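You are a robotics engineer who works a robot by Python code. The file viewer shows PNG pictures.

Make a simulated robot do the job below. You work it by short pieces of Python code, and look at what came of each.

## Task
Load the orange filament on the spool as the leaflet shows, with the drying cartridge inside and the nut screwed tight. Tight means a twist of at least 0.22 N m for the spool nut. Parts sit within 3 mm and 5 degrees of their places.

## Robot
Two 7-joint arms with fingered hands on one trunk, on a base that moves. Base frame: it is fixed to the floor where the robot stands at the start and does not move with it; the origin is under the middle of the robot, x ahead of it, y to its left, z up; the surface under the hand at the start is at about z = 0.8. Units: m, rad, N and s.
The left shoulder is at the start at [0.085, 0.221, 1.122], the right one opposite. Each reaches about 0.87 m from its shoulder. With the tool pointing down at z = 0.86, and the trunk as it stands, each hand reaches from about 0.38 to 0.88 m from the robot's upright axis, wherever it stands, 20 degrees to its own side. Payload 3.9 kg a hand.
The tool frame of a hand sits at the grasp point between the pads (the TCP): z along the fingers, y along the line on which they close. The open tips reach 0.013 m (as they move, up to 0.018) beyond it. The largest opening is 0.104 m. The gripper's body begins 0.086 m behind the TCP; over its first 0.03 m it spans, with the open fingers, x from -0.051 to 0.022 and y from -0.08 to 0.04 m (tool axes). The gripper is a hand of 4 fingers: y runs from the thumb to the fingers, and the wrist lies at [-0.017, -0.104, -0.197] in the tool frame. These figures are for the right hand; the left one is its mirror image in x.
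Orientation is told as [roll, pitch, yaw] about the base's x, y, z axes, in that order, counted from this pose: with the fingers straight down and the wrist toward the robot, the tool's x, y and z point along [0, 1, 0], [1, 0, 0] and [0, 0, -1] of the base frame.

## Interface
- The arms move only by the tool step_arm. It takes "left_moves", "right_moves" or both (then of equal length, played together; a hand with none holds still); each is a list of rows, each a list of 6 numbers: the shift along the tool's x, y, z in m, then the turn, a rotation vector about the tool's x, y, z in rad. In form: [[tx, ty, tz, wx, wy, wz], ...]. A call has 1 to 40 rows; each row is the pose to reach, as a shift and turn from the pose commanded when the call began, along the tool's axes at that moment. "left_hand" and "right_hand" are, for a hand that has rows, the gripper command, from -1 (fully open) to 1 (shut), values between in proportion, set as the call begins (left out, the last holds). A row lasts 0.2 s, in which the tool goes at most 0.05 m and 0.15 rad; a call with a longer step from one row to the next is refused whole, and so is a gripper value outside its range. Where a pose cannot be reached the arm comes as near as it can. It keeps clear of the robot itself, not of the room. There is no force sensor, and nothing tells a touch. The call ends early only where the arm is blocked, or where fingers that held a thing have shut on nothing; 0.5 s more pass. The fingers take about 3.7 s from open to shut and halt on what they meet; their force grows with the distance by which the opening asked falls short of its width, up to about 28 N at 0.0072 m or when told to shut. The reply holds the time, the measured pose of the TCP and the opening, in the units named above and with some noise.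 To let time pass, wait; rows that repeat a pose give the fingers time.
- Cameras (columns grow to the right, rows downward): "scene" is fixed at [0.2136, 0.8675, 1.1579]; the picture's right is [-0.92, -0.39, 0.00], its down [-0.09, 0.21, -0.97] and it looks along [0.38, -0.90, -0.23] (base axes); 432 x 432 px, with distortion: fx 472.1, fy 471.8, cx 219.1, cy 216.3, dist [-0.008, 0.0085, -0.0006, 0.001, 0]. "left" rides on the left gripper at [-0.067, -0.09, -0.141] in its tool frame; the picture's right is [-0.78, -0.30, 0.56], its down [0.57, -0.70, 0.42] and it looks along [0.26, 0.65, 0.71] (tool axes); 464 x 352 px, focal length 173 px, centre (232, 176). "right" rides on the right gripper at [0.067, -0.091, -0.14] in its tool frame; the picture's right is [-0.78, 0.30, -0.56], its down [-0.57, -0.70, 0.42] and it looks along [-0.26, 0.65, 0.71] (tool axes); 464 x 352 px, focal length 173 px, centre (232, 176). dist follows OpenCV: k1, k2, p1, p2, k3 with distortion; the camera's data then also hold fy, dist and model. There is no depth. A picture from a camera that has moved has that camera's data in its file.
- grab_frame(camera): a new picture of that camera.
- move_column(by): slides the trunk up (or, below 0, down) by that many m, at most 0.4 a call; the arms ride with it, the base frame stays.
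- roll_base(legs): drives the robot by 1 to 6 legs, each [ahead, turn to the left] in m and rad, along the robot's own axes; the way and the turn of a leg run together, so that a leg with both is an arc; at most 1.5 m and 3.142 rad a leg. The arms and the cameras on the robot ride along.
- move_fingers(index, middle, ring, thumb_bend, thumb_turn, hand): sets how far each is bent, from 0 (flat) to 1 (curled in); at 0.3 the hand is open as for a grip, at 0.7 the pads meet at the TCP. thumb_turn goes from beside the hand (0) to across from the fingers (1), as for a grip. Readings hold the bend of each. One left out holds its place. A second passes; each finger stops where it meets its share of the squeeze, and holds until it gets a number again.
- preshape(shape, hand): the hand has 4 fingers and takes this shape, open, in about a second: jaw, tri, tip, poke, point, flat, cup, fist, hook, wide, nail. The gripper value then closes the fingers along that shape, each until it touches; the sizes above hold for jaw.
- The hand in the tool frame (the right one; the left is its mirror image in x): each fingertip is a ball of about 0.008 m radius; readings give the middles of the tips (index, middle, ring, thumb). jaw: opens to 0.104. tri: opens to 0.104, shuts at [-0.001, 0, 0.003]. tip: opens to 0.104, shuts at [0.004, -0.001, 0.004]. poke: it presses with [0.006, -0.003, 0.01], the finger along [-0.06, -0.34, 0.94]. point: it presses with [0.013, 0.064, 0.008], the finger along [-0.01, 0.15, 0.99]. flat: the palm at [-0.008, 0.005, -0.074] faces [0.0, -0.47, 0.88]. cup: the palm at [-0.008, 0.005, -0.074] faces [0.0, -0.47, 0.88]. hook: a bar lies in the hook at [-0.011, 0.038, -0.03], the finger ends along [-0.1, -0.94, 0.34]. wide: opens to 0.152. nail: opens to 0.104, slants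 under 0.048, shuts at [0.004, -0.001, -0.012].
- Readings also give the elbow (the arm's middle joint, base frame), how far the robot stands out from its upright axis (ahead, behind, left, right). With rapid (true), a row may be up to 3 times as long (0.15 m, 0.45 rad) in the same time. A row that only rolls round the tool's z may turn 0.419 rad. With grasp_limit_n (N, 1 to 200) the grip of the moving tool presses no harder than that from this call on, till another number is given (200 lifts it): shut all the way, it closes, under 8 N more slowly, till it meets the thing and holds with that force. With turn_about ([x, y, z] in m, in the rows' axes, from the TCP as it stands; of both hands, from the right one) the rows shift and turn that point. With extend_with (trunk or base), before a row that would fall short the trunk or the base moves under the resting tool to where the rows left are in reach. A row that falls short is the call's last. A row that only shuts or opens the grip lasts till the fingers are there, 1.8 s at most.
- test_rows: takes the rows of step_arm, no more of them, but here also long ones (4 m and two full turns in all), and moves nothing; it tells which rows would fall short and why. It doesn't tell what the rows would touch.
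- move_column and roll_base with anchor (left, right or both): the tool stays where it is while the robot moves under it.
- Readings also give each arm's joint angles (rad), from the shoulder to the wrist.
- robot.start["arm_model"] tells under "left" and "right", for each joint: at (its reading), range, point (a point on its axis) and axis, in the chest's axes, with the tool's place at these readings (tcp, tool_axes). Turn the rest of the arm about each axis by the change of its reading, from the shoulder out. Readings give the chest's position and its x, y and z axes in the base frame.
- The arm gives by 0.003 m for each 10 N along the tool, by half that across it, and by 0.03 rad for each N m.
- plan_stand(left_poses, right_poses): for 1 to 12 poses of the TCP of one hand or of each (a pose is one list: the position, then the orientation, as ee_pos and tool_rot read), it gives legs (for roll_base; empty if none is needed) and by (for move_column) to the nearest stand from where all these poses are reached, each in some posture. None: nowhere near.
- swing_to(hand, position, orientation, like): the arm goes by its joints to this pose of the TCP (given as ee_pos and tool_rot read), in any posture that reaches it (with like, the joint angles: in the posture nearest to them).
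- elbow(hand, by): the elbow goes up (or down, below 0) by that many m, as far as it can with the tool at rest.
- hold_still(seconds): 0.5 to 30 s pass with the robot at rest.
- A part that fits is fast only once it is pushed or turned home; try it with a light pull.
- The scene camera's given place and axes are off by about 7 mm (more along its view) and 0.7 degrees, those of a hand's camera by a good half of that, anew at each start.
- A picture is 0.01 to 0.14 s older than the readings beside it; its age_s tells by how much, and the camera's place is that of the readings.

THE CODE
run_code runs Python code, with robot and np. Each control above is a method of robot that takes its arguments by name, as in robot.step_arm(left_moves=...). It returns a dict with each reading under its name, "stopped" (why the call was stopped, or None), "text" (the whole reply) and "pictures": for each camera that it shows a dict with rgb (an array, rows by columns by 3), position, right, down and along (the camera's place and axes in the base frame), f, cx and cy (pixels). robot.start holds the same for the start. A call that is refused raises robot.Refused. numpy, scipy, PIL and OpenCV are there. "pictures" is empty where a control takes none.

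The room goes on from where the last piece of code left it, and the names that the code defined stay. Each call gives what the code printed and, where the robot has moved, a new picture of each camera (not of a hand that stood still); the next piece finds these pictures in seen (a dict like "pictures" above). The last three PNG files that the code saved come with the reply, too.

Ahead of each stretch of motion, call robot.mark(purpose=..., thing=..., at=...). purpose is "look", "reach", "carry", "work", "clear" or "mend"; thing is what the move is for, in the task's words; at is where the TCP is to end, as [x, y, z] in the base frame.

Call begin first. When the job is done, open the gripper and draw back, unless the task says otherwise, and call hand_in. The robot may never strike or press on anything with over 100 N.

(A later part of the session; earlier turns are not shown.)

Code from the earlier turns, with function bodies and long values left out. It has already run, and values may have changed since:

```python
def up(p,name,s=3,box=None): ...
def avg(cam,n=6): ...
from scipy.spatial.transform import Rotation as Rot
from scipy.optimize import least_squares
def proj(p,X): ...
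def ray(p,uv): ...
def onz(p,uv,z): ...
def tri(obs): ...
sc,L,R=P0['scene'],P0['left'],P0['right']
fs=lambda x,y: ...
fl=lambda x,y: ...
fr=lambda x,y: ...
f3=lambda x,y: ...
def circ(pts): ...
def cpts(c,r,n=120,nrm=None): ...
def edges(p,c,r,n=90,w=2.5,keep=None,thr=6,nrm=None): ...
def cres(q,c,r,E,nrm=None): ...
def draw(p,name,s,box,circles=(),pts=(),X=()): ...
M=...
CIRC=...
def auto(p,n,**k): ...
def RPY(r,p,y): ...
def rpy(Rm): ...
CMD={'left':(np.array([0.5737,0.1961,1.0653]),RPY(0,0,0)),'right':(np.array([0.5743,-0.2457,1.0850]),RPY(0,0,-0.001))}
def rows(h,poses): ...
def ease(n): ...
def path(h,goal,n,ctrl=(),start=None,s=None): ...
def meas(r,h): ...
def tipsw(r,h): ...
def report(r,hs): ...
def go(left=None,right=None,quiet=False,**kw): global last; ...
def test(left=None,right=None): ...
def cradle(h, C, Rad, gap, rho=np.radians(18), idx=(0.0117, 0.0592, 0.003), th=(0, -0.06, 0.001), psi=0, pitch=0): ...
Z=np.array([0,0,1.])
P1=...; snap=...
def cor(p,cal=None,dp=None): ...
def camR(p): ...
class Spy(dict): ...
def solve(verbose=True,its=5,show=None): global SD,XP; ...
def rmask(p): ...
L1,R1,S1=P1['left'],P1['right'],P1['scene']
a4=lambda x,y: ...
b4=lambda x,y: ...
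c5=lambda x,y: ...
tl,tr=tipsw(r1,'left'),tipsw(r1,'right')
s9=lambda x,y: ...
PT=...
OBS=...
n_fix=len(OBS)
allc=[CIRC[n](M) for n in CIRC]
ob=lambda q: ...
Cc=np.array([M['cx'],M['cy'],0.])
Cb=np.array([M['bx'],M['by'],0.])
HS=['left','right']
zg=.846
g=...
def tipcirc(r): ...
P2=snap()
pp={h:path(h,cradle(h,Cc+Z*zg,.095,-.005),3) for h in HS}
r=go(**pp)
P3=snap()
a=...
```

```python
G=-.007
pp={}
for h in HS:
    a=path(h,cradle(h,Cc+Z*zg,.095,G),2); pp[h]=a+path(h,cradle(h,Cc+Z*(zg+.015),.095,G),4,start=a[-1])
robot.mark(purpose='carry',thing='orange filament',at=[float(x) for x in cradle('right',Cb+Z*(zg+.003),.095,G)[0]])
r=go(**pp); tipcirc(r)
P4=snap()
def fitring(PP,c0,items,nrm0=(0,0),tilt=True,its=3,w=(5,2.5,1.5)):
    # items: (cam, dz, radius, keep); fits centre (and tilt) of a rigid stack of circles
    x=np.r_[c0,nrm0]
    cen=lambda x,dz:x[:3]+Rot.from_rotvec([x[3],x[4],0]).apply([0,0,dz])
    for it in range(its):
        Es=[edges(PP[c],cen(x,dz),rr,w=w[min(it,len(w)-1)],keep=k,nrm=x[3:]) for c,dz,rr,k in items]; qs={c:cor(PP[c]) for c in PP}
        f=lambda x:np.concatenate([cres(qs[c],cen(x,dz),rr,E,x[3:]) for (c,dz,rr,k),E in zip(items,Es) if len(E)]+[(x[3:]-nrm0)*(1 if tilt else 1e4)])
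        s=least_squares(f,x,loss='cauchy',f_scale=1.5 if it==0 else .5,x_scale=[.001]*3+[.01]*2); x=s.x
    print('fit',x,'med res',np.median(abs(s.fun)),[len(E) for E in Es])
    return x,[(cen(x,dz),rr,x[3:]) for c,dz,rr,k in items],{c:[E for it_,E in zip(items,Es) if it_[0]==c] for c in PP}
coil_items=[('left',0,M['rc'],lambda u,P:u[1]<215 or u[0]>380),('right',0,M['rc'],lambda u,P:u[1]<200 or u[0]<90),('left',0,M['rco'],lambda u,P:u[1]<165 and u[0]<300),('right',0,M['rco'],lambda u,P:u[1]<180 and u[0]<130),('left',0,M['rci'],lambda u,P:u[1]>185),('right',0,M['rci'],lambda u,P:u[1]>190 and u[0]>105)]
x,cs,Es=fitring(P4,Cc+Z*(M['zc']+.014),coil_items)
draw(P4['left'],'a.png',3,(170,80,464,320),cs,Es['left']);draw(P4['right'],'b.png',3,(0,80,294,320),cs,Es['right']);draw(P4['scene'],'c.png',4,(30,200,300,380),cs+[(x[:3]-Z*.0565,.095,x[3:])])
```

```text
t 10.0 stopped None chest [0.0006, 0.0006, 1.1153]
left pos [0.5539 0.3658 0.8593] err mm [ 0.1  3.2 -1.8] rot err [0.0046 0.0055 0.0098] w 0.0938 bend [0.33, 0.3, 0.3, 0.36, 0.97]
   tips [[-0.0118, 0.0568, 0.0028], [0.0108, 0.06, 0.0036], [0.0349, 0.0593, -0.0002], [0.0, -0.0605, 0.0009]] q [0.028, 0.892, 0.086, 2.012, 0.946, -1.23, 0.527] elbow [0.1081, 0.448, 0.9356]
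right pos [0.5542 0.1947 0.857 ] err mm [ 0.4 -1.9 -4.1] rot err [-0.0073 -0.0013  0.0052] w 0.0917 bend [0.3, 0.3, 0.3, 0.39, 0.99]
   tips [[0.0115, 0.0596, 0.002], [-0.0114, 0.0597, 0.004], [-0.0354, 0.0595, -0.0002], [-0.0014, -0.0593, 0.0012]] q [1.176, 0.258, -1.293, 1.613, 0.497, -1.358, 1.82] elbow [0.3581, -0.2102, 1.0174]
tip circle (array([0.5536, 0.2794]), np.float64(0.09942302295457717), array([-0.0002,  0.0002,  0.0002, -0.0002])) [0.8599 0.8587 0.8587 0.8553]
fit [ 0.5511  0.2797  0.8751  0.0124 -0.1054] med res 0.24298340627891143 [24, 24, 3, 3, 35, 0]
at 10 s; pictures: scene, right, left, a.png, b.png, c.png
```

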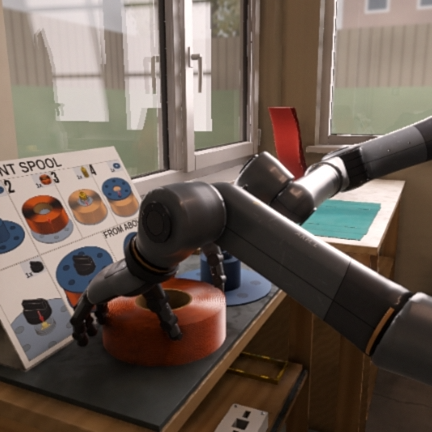

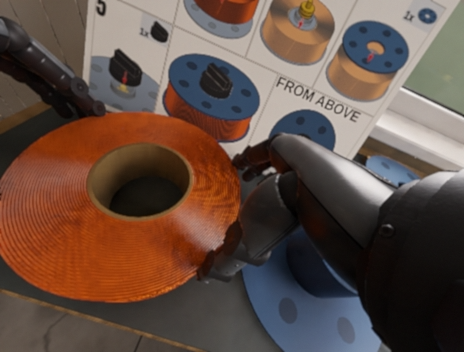

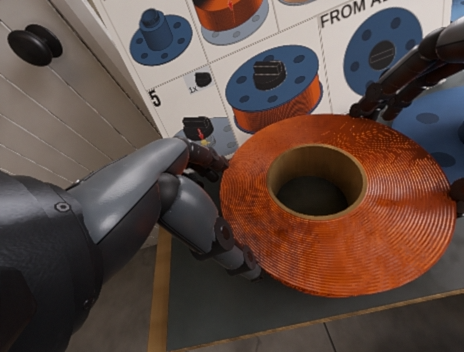

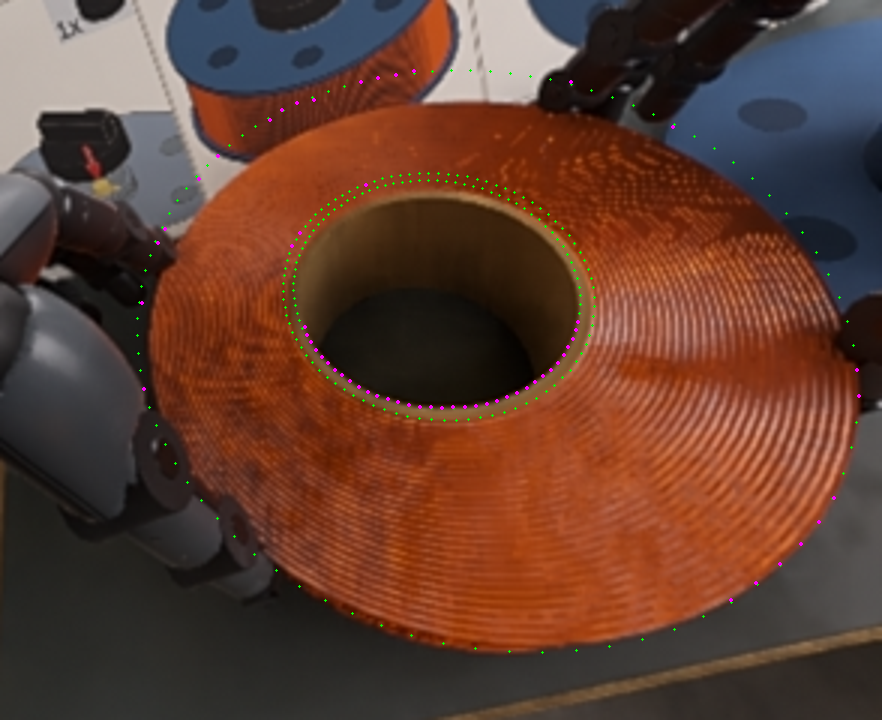

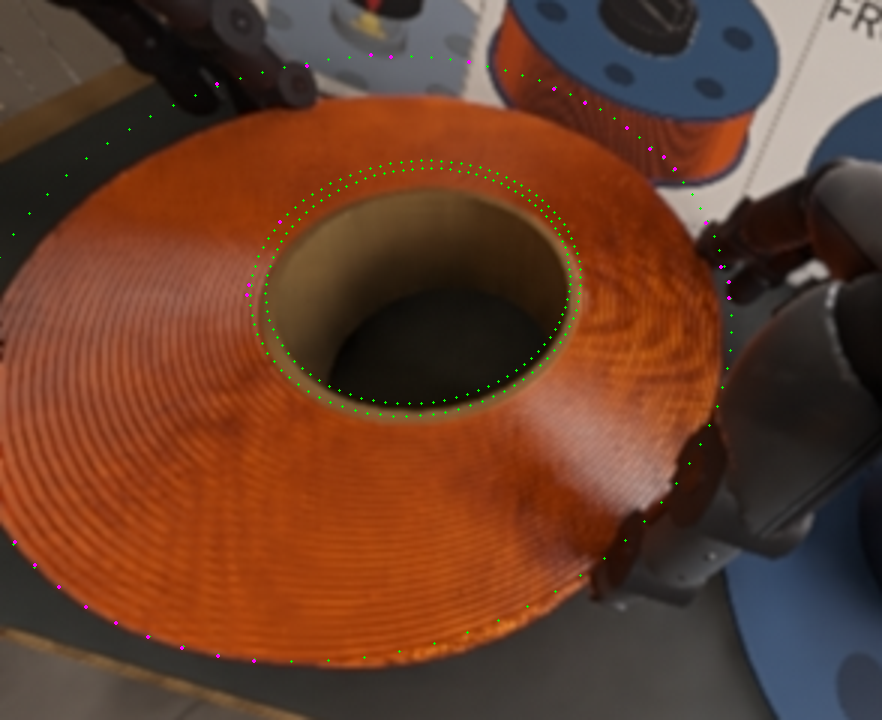

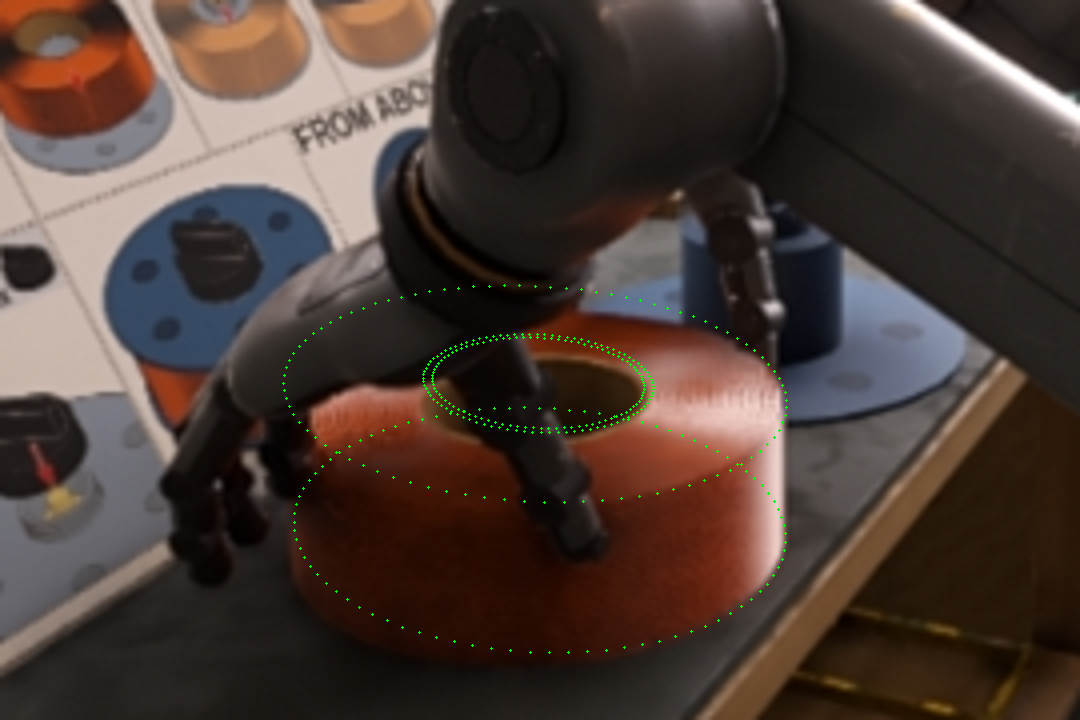

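```python
print(r['text'])
for PP in (P2,P3,P4):
    x,cs,Es=fitring(PP,Cc+Z*(M['zc']+.001),coil_items)
draw(P4['left'],'a.png',4,(150,80,464,320),cs,Es['left']);draw(P4['scene'],'c.png',4,(30,200,300,380),cs+[(x[:3]-Z*.0565,.095,x[3:])])
a=np.vstack([np.hstack([PP['left']['rgb'][130:300,150:290] for PP in (P1,P3,P4)]),np.hstack([PP['right']['rgb'][130:300,174:314] for PP in (P1,P3,P4)])])
up((255*(a/255.)**.6).astype(np.uint8),'b.png',4)
for h in HS:
    for PP in (P3,P4): print(h,PP[h]['position'],Rot.from_matrix(camR(PP[h])@camR(P1[h]).T).as_rotvec())
```

```text
t: 10.0
left_ee_pos: [0.5539, 0.3658, 0.8593]
left_tool_rot: [-0.309, 0.005, 0.108]
left_gripper_width: 0.0938
left_shape: jaw
left_bend: [0.33, 0.3, 0.3, 0.36, 0.97]
left_fingertips: [[-0.0118, 0.0568, 0.0028], [0.0108, 0.06, 0.0036], [0.0349, 0.0593, -0.0002], [0.0, -0.0605, 0.0009]]
left_joint angles: [0.028, 0.892, 0.086, 2.012, 0.946, -1.23, 0.527]
left_elbow: [0.1081, 0.448, 0.9356]
right_ee_pos: [0.5542, 0.1947, 0.857]
right_tool_rot: [0.307, -0.002, -0.093]
right_gripper_width: 0.0917
right_shape: jaw
right_bend: [0.3, 0.3, 0.3, 0.39, 0.99]
right_fingertips: [[0.0115, 0.0596, 0.002], [-0.0114, 0.0597, 0.004], [-0.0354, 0.0595, -0.0002], [-0.0014, -0.0593, 0.0012]]
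right_joint angles: [1.176, 0.258, -1.293, 1.613, 0.497, -1.358, 1.82]
right_elbow: [0.3581, -0.2102, 1.0174]
left joints allow a turn about the tool's z of: [3.316, -2.443]
right joints allow a turn about the tool's z of: [1.222, -1.222]
trunk travel left (down, up): [-0.568, 0.372]
robot x, y, heading: [-0.0003, 0.0002, -0.002]
stands out: [0.631, 0.235, 0.526, 0.295]
chest position: [0.0006, 0.0006, 1.1153]
chest axes: [[1.0, 0.0, -0.0014], [0.0, 1.0, -0.0008], [0.0014, 0.0008, 1.0]]
fit [0.5552 0.2794 0.8667 0.003  0.0041] med res 0.26684074777272204 [61, 38, 12, 12, 31, 7]
fit [ 0.5538  0.2789  0.8673 -0.0016  0.0069] med res 0.3865709723513632 [59, 41, 11, 16, 31, 19]
fit [0.5525 0.2785 0.8672 0.0041 0.0026] med res 0.27756134743614946 [64, 38, 9, 14, 39, 18]
left [0.4667 0.3368 1.0016] [-0.0009  0.0036  0.0059]
left [0.4668 0.3356 1.0145] [0.0052 0.0074 0.0103]
right [0.4675 0.2231 1.001 ] [-0.0026  0.0001 -0.0071]
right [0.4656 0.2234 1.012 ] [-0.0091 -0.0062  0.0077]
at 10 s; pictures: a.png, c.png, b.png
```

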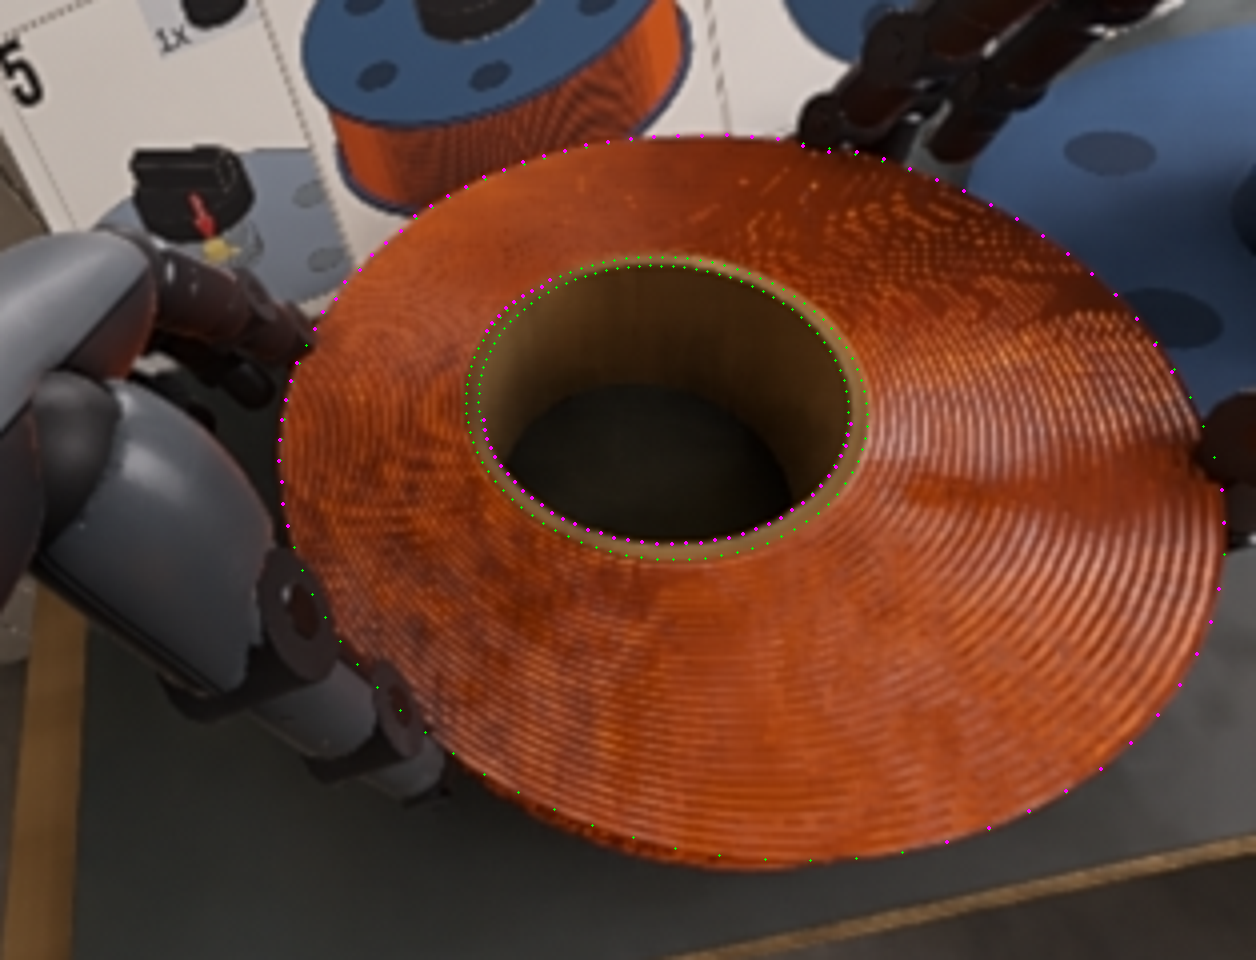

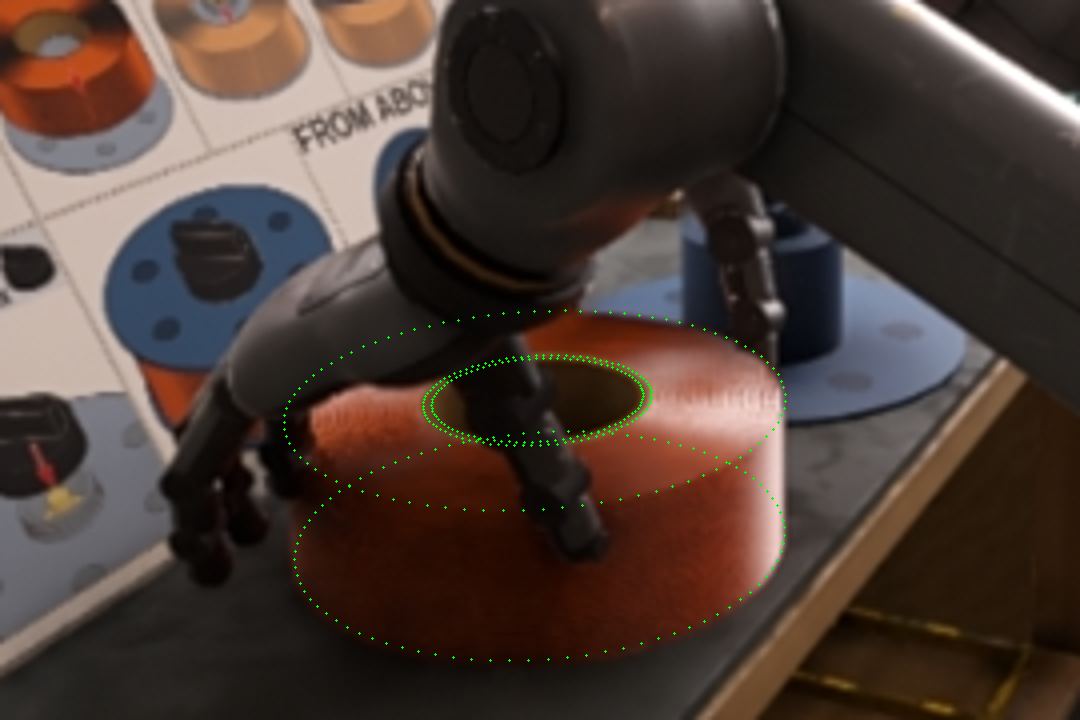

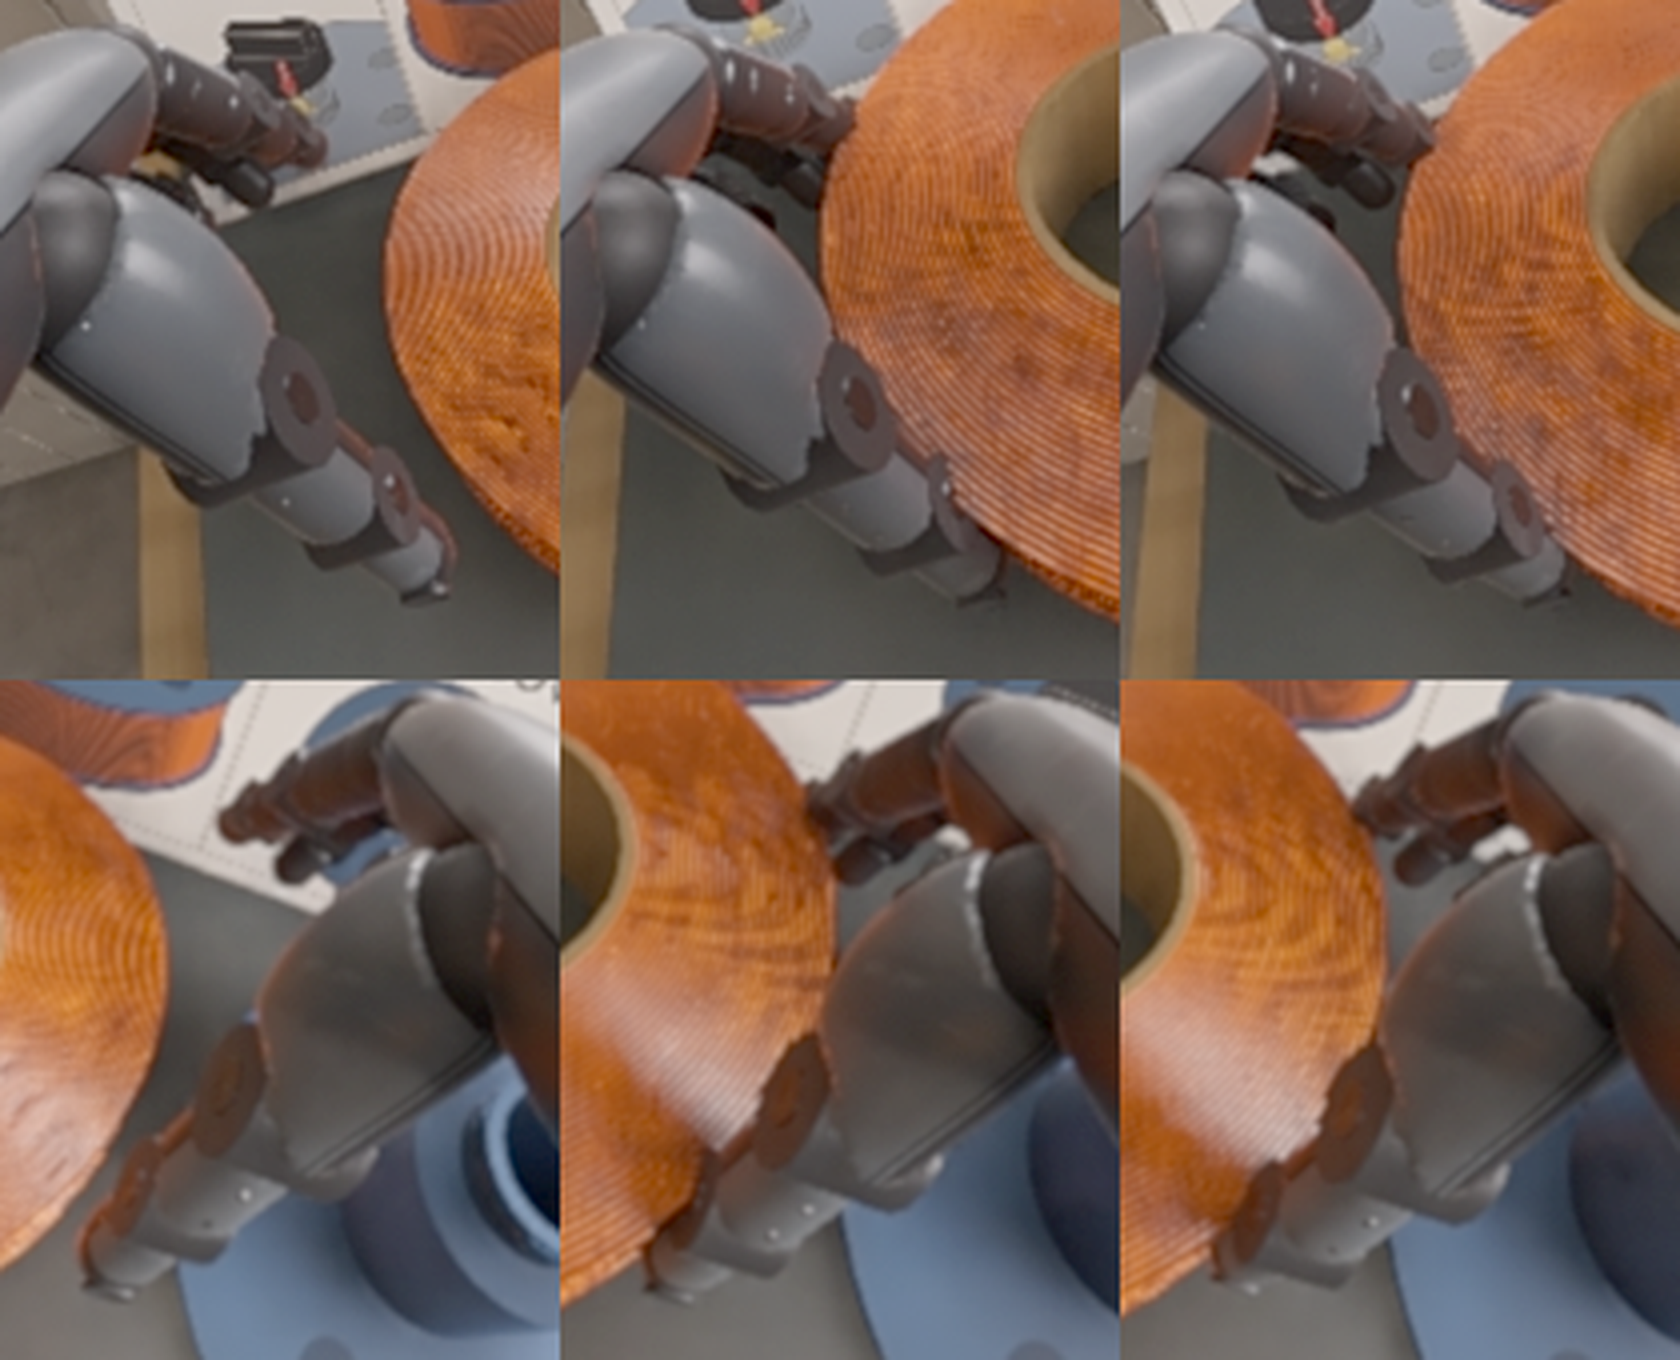

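```python
Cc=np.array([.5532,.279,0]); rho=np.radians(27); zg=.843; G=-.011
pp={}
for h in HS:
    sg=1 if h=='left' else -1
    g=cradle(h,Cc+Z*zg,.095,.003,rho=rho)
    a=path(h,g,6,ctrl=[CMD[h][0]+[0,sg*.016,-.002]])
    pp[h]=a+path(h,cradle(h,Cc+Z*zg,.095,G,rho=rho),5,start=a[-1])
t=test(**pp)
if t['text'].startswith('every row'):
    robot.mark(purpose='mend',thing='orange filament',at=[float(v) for v in pp['right'][-1][0]])
    r=go(**pp); tipcirc(r); print(r['chest axes'])
    P5=snap()
    x,cs,Es=fitring(P5,Cc+Z*(M['zc']),coil_items)
    a=np.vstack([np.hstack([PP['left']['rgb'][130:300,150:290] for PP in (P1,P4,P5)]),np.hstack([PP['right']['rgb'][130:300,174:314] for PP in (P1,P4,P5)])])
    up((255*(a/255.)**.6).astype(np.uint8),'b.png',4)
```

```text
every row is in reach
left fingertips at the last pose, as now bent (base frame): [[0.609, 0.351, 0.844], [0.612, 0.372, 0.834], [0.61, 0.395, 0.826], [0.494, 0.353, 0.841]]
right fingertips at the last pose, as now bent (base frame): [[0.608, 0.207, 0.844], [0.612, 0.186, 0.834], [0.61, 0.163, 0.826], [0.494, 0.206, 0.843]]
t 14.8 stopped None chest [0.0008, 0.0004, 1.1157]
left pos [0.5532 0.3645 0.841 ] err mm [ 0.2  6.6 -1.1] rot err [0.0098 0.005  0.0162] w 0.0909 bend [0.35, 0.3, 0.3, 0.4, 0.99]
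   tips [[-0.0119, 0.0531, 0.0038], [0.0108, 0.06, 0.0036], [0.0349, 0.0593, -0.0002], [0.0014, -0.0562, 0.0007]] q [-0.005, 0.826, 0.138, 1.951, 1.059, -1.168, 0.463] elbow [0.0978, 0.4366, 0.9231]
right pos [0.5542 0.1954 0.8403] err mm [ 1.2 -4.7 -1.8] rot err [ 0.0012  0.0049 -0.0052] w 0.1034 bend [0.28, 0.3, 0.3, 0.19, 1.0]
   tips [[0.0131, 0.0621, 0.0023], [-0.0114, 0.0597, 0.004], [-0.0354, 0.0595, -0.0002], [-0.0033, -0.0642, -0.0005]] q [1.07, 0.311, -1.3, 1.656, 0.379, -1.204, 1.916] elbow [0.3479, -0.233, 0.9931]
tip circle (array([0.5516, 0.2762]), np.float64(0.09913543005625493), array([-0.0001,  0.0001,  0.0001, -0.0001])) [0.8427 0.84   0.8439 0.8396]
[[1.0, 0.0, -0.0002], [0.0, 1.0, -0.0005], [0.0002, 0.0005, 1.0]]
fit [0.5513 0.2764 0.8673 0.0007 0.0045] med res 0.3182843975285739 [68, 45, 11, 17, 36, 17]
at 15 s; pictures: scene, right, left, b.png
```

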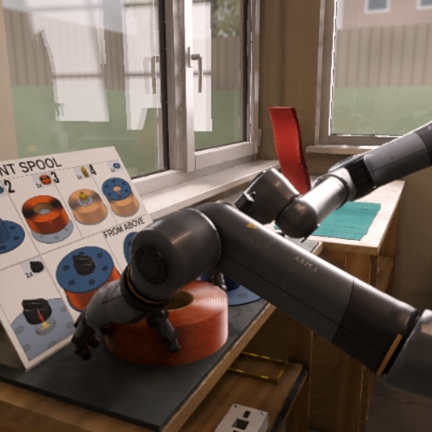

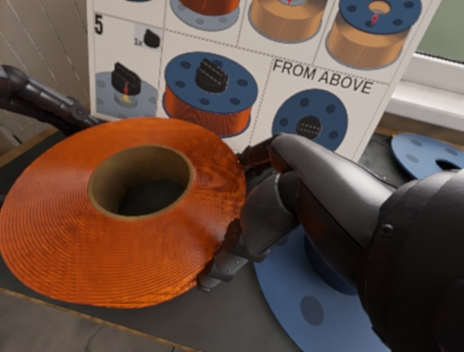

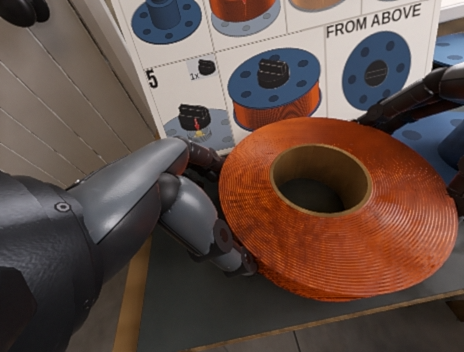

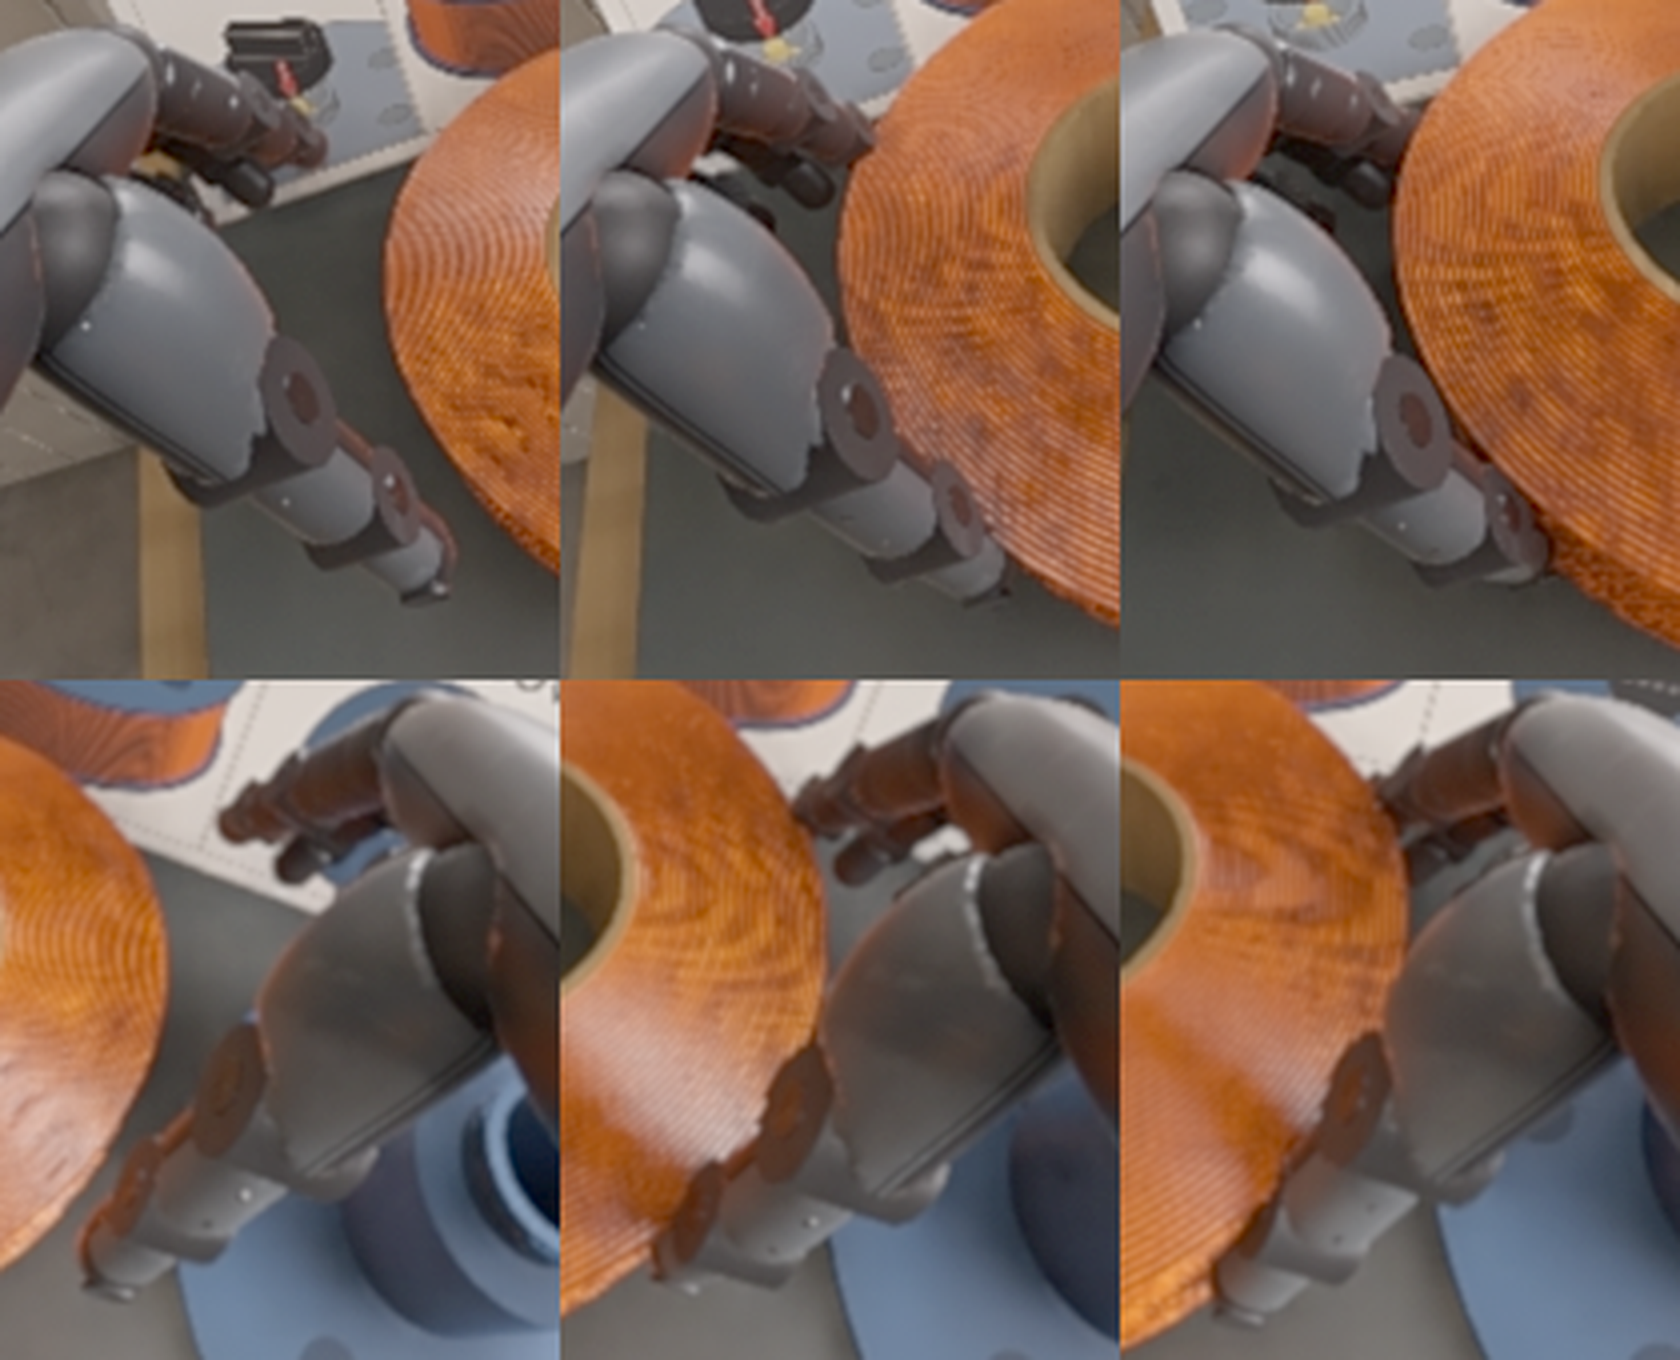

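```python
def shift(d,n,ctrl=(),hs=None):
    return {h:path(h,(CMD[h][0]+d,CMD[h][1]),n,ctrl=[CMD[h][0]+np.array(c) for c in ctrl]) for h in (hs or HS)}
robot.mark(purpose='carry',thing='orange filament',at=[float(v) for v in cradle('right',Cb+Z*(zg+.003),.095,G,rho=rho)[0]])
r=go(**shift(Z*.018,5)); tipcirc(r); print(r['chest axes'])
P6=snap()
for z0 in (.002,.013): x,cs,Es=fitring(P6,np.array([.5513,.2764,M['zc']+z0]),coil_items)
draw(P6['left'],'a.png',3,(150,80,464,320),cs,Es['left']);draw(P6['scene'],'c.png',4,(30,200,300,380),cs+[(x[:3]-Z*.0565,.095,x[3:])])
```

```text
t 16.4 stopped None chest [0.0023, 0.0002, 1.1146]
left pos [0.5537 0.3662 0.8582] err mm [ 0.7  8.3 -1.9] rot err [0.0116 0.0072 0.0132] w 0.0912 bend [0.35, 0.3, 0.3, 0.4, 0.98]
   tips [[-0.012, 0.0531, 0.0051], [0.0108, 0.06, 0.0036], [0.0349, 0.0593, -0.0002], [0.0001, -0.0582, 0.0008]] q [0.007, 0.845, 0.157, 1.97, 1.075, -1.199, 0.478] elbow [0.1005, 0.44, 0.9235]
right pos [0.5536 0.1933 0.8539] err mm [ 0.6 -6.8 -6.2] rot err [-0.0088  0.0048  0.0018] w 0.1003 bend [0.29, 0.3, 0.3, 0.22, 0.98]
   tips [[0.012, 0.0612, 0.0022], [-0.0114, 0.0597, 0.004], [-0.0354, 0.0595, -0.0002], [-0.0021, -0.062, -0.0001]] q [1.084, 0.318, -1.278, 1.677, 0.403, -1.23, 1.892] elbow [0.3484, -0.2355, 0.999]
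tip circle (array([0.5519, 0.2766]), np.float64(0.09992681320974027), array([-0.0003,  0.0003,  0.0003, -0.0003])) [0.8586 0.8578 0.857  0.8533]
[[1.0, -0.0001, -0.0013], [0.0001, 1.0, -0.0007], [0.0013, 0.0007, 1.0]]
fit [ 0.5526  0.2761  0.876   0.0034 -0.0066] med res 0.39399264917883514 [21, 25, 9, 0, 26, 21]
fit [0.5527 0.2763 0.8816 0.0218 0.011 ] med res 0.26784253949093484 [69, 51, 10, 14, 36, 24]
at 17 s; pictures: scene, right, left, a.png, c.png
```

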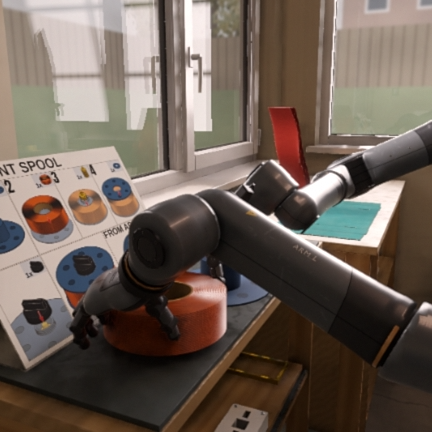

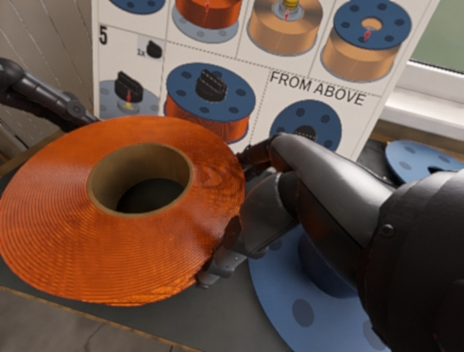

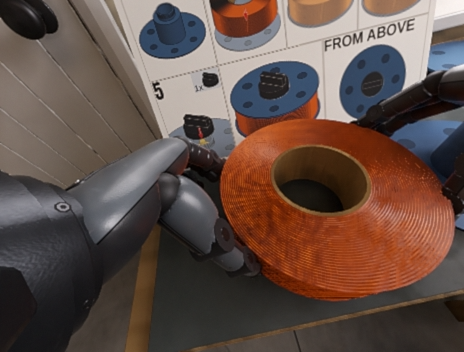

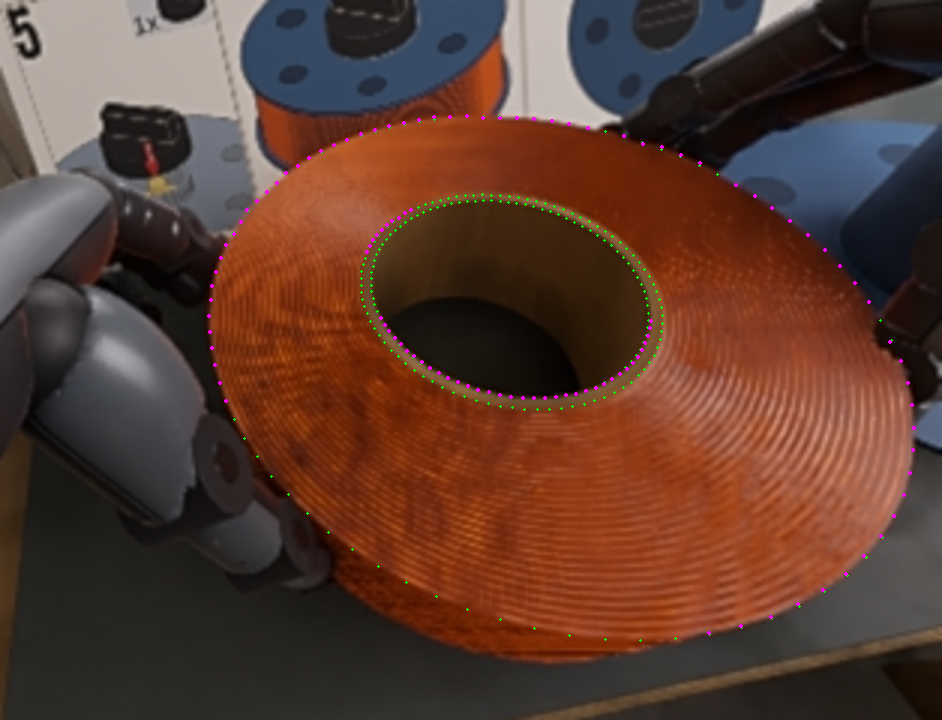

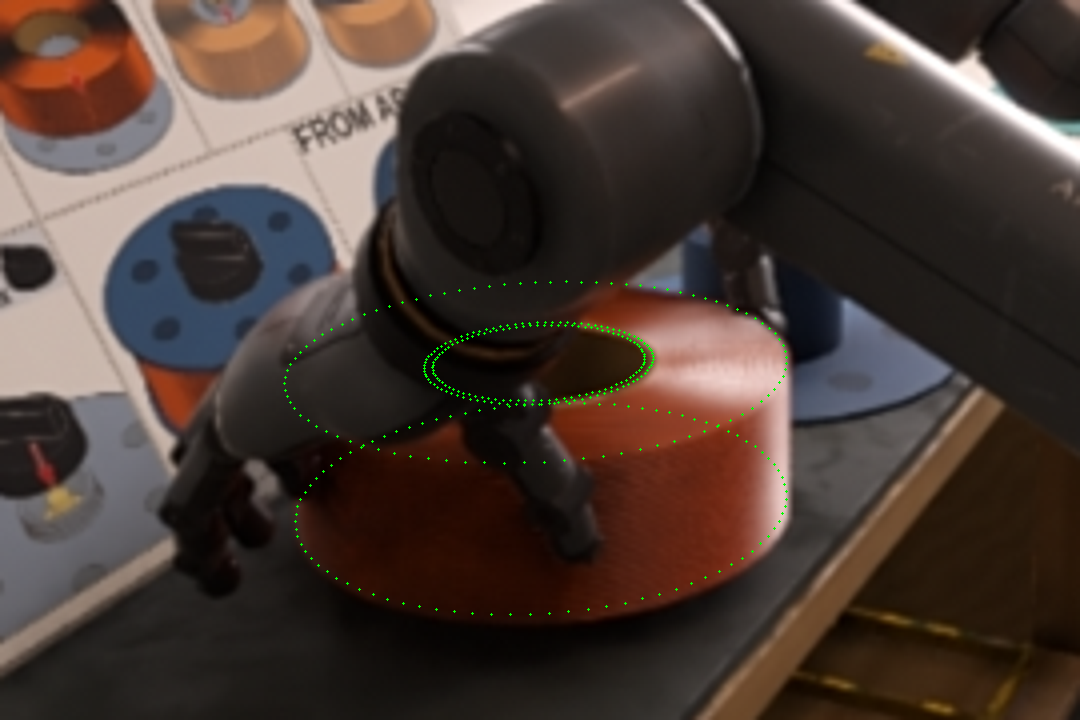

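```python
P7=snap()
print(r['pictures'].keys())
PA={c:dict(r['pictures'][c],cam=c) for c in r['pictures']}
for PP in (P6,P7):
    x,cs,Es=fitring(PP,np.array([.5527,.2763,.8816]),coil_items,nrm0=(.02,.01))
    print([PP[h]['position'] for h in HS])
def colprof(p,u,v0,v1): 
    a=p['rgb'][v0:v1,u-2:u+3].astype(float); s=(a[...,0]-a[...,1]).mean(1); return s.round(0)
for PP in [P5,P6,P7]+([PA] if 'scene' in PA else []): print(colprof(PP['scene'],200,342,366))
for PP in [P5,P6,P7]: print(colprof(PP['scene'],205,268,292))
draw(P7['scene'],'c.png',5,(60,250,260,380),cs+[(x[:3]-Z*.0565,.095,x[3:])])
```

```text
dict_keys([])
fit [0.5527 0.2763 0.8816 0.0218 0.011 ] med res 0.26928246954955526 [69, 51, 10, 14, 36, 24]
[array([0.4651, 0.3588, 1.0153]), array([0.4656, 0.2002, 1.0114])]
fit [0.553  0.2774 0.8806 0.0235 0.0151] med res 0.25708720583418065 [69, 46, 10, 19, 36, 23]
[array([0.4652, 0.3597, 1.0163]), array([0.4645, 0.1995, 1.01  ])]
[61. 60. 59. 58. 57. 58. 58. 59. 59. 59. 58. 56. 55. 52. 50. 47. 39. 27. 15.  8.  4.  4.  4.  4.]
[62. 63. 64. 64. 62. 59. 51. 36. 20.  9.  4.  3.  3.  3.  3.  4.  4.  4.  4.  4.  4.  4.  4.  4.]
[63. 62. 62. 62. 60. 55. 44. 30. 15.  7.  4.  3.  3.  3.  3.  4.  4.  4.  4.  4.  4.  4.  4.  4.]
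[ 6.  6.  5.  3.  1. -1. -2. -3. -3. -4. -3.  1. 10. 25. 40. 49. 52. 54. 53. 50. 47. 45. 44. 45.]
[-5. -5. -4. -4. -2.  6. 20. 35. 45. 51. 51. 50. 46. 43. 41. 40. 41. 42. 44. 47. 49. 50. 47. 42.]
[-4. -4. -4. -3. -3.  0.  9. 23. 37. 46. 50. 51. 49. 45. 42. 40. 40. 41. 44. 47. 49. 50. 48. 44.]
at 19 s; pictures: c.png
```

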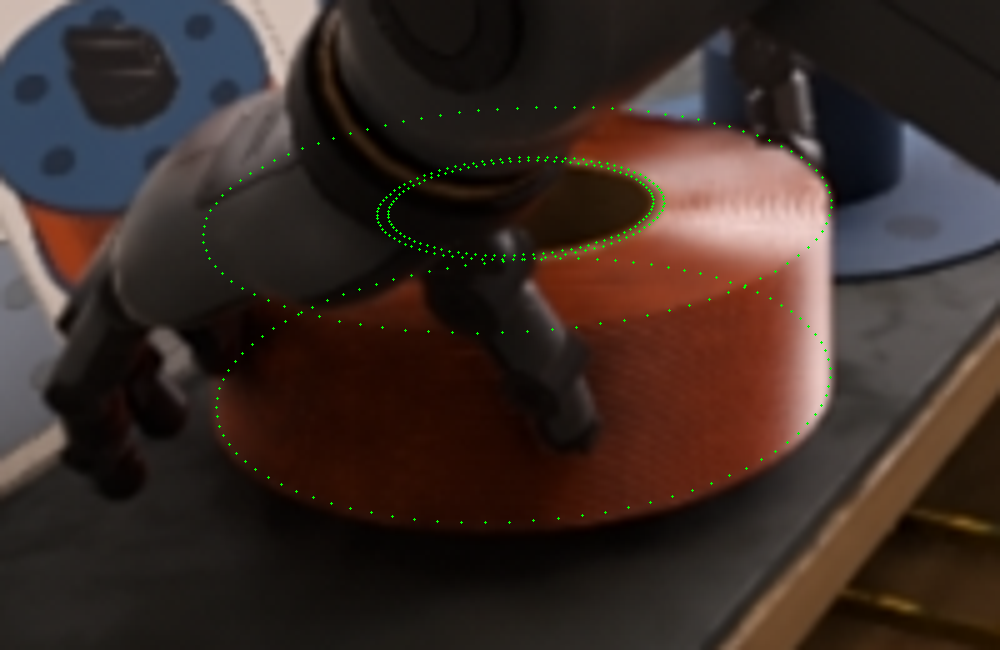

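```python
d=np.array([M['bx']-.5525,M['by']-.277,.075])
ct=[(0,0,.09),(0,-.05,.09),(d[0],-.2,.085)]
pp={**shift(d,22,ct,['left']),**shift(d+Z*.003,22,ct,['right'])}
r=go(**pp); tipcirc(r); print(r['chest axes'])
P8=snap(n=2)
x,cs,Es=fitring(P8,Cb+Z*.957,coil_items,nrm0=(.01,.01))
hub=[CIRC[n](M) for n in ['neck','necki','sh','base']]
def bot(x,hh): return x[:3]+Rot.from_rotvec([x[3],x[4],0]).apply([0,0,-hh])
cs+=[(bot(x,.0565),.095,x[3:]),(bot(x,.0565),M['rci'],x[3:])]; print('bottom',bot(x,.0565))
draw(P8['left'],'a.png',4,(200,90,464,320),cs+hub,Es['left']);draw(P8['right'],'b.png',4,(0,90,264,320),cs+hub,Es['right']);draw(P8['scene'],'c.png',6,(130,160,310,330),cs+hub)
```

```text
t 25.6 stopped None chest [0.0014, -0.0005, 1.1165]
left pos [0.5506 0.1502 0.9304] err mm [ 1.1  8.7 -4.7] rot err [0.0099 0.0131 0.0161] w 0.0911 bend [0.35, 0.3, 0.3, 0.4, 0.98]
   tips [[-0.012, 0.0523, 0.005], [0.0108, 0.06, 0.0036], [0.0349, 0.0593, -0.0002], [0.0002, -0.0597, 0.0009]] q [0.326, 0.785, -0.291, 2.269, 0.71, -1.396, 1.1] elbow [0.1841, 0.415, 0.9276]
right pos [ 0.5526 -0.0245  0.9345] err mm [ 3.1 -8.1 -3.6] rot err [-0.0102  0.001  -0.0032] w 0.1012 bend [0.33, 0.3, 0.3, 0.3, 0.97]
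   tips [[0.012, 0.0559, 0.0022], [-0.0114, 0.0597, 0.004], [-0.0354, 0.0595, -0.0002], [0.0006, -0.063, -0.0002]] q [0.866, 0.991, -0.944, 2.236, 0.67, -1.206, 1.656] elbow [0.279, -0.4199, 1.0378]
tip circle (array([0.5488, 0.0614]), np.float64(0.09940308414138042), array([-0.0007,  0.0007,  0.0007, -0.0007])) [0.9306 0.9302 0.9379 0.9349]
[[1.0, 0.0, -0.0014], [0.0, 1.0, -0.0001], [0.0014, 0.0001, 1.0]]
fit [ 0.5499  0.0614  0.9586 -0.0212  0.0272] med res 0.20688487771347952 [68, 42, 5, 15, 35, 14]
bottom [0.5483 0.0602 0.9022]
at 26 s; pictures: scene, right, left, a.png, b.png, c.png
```

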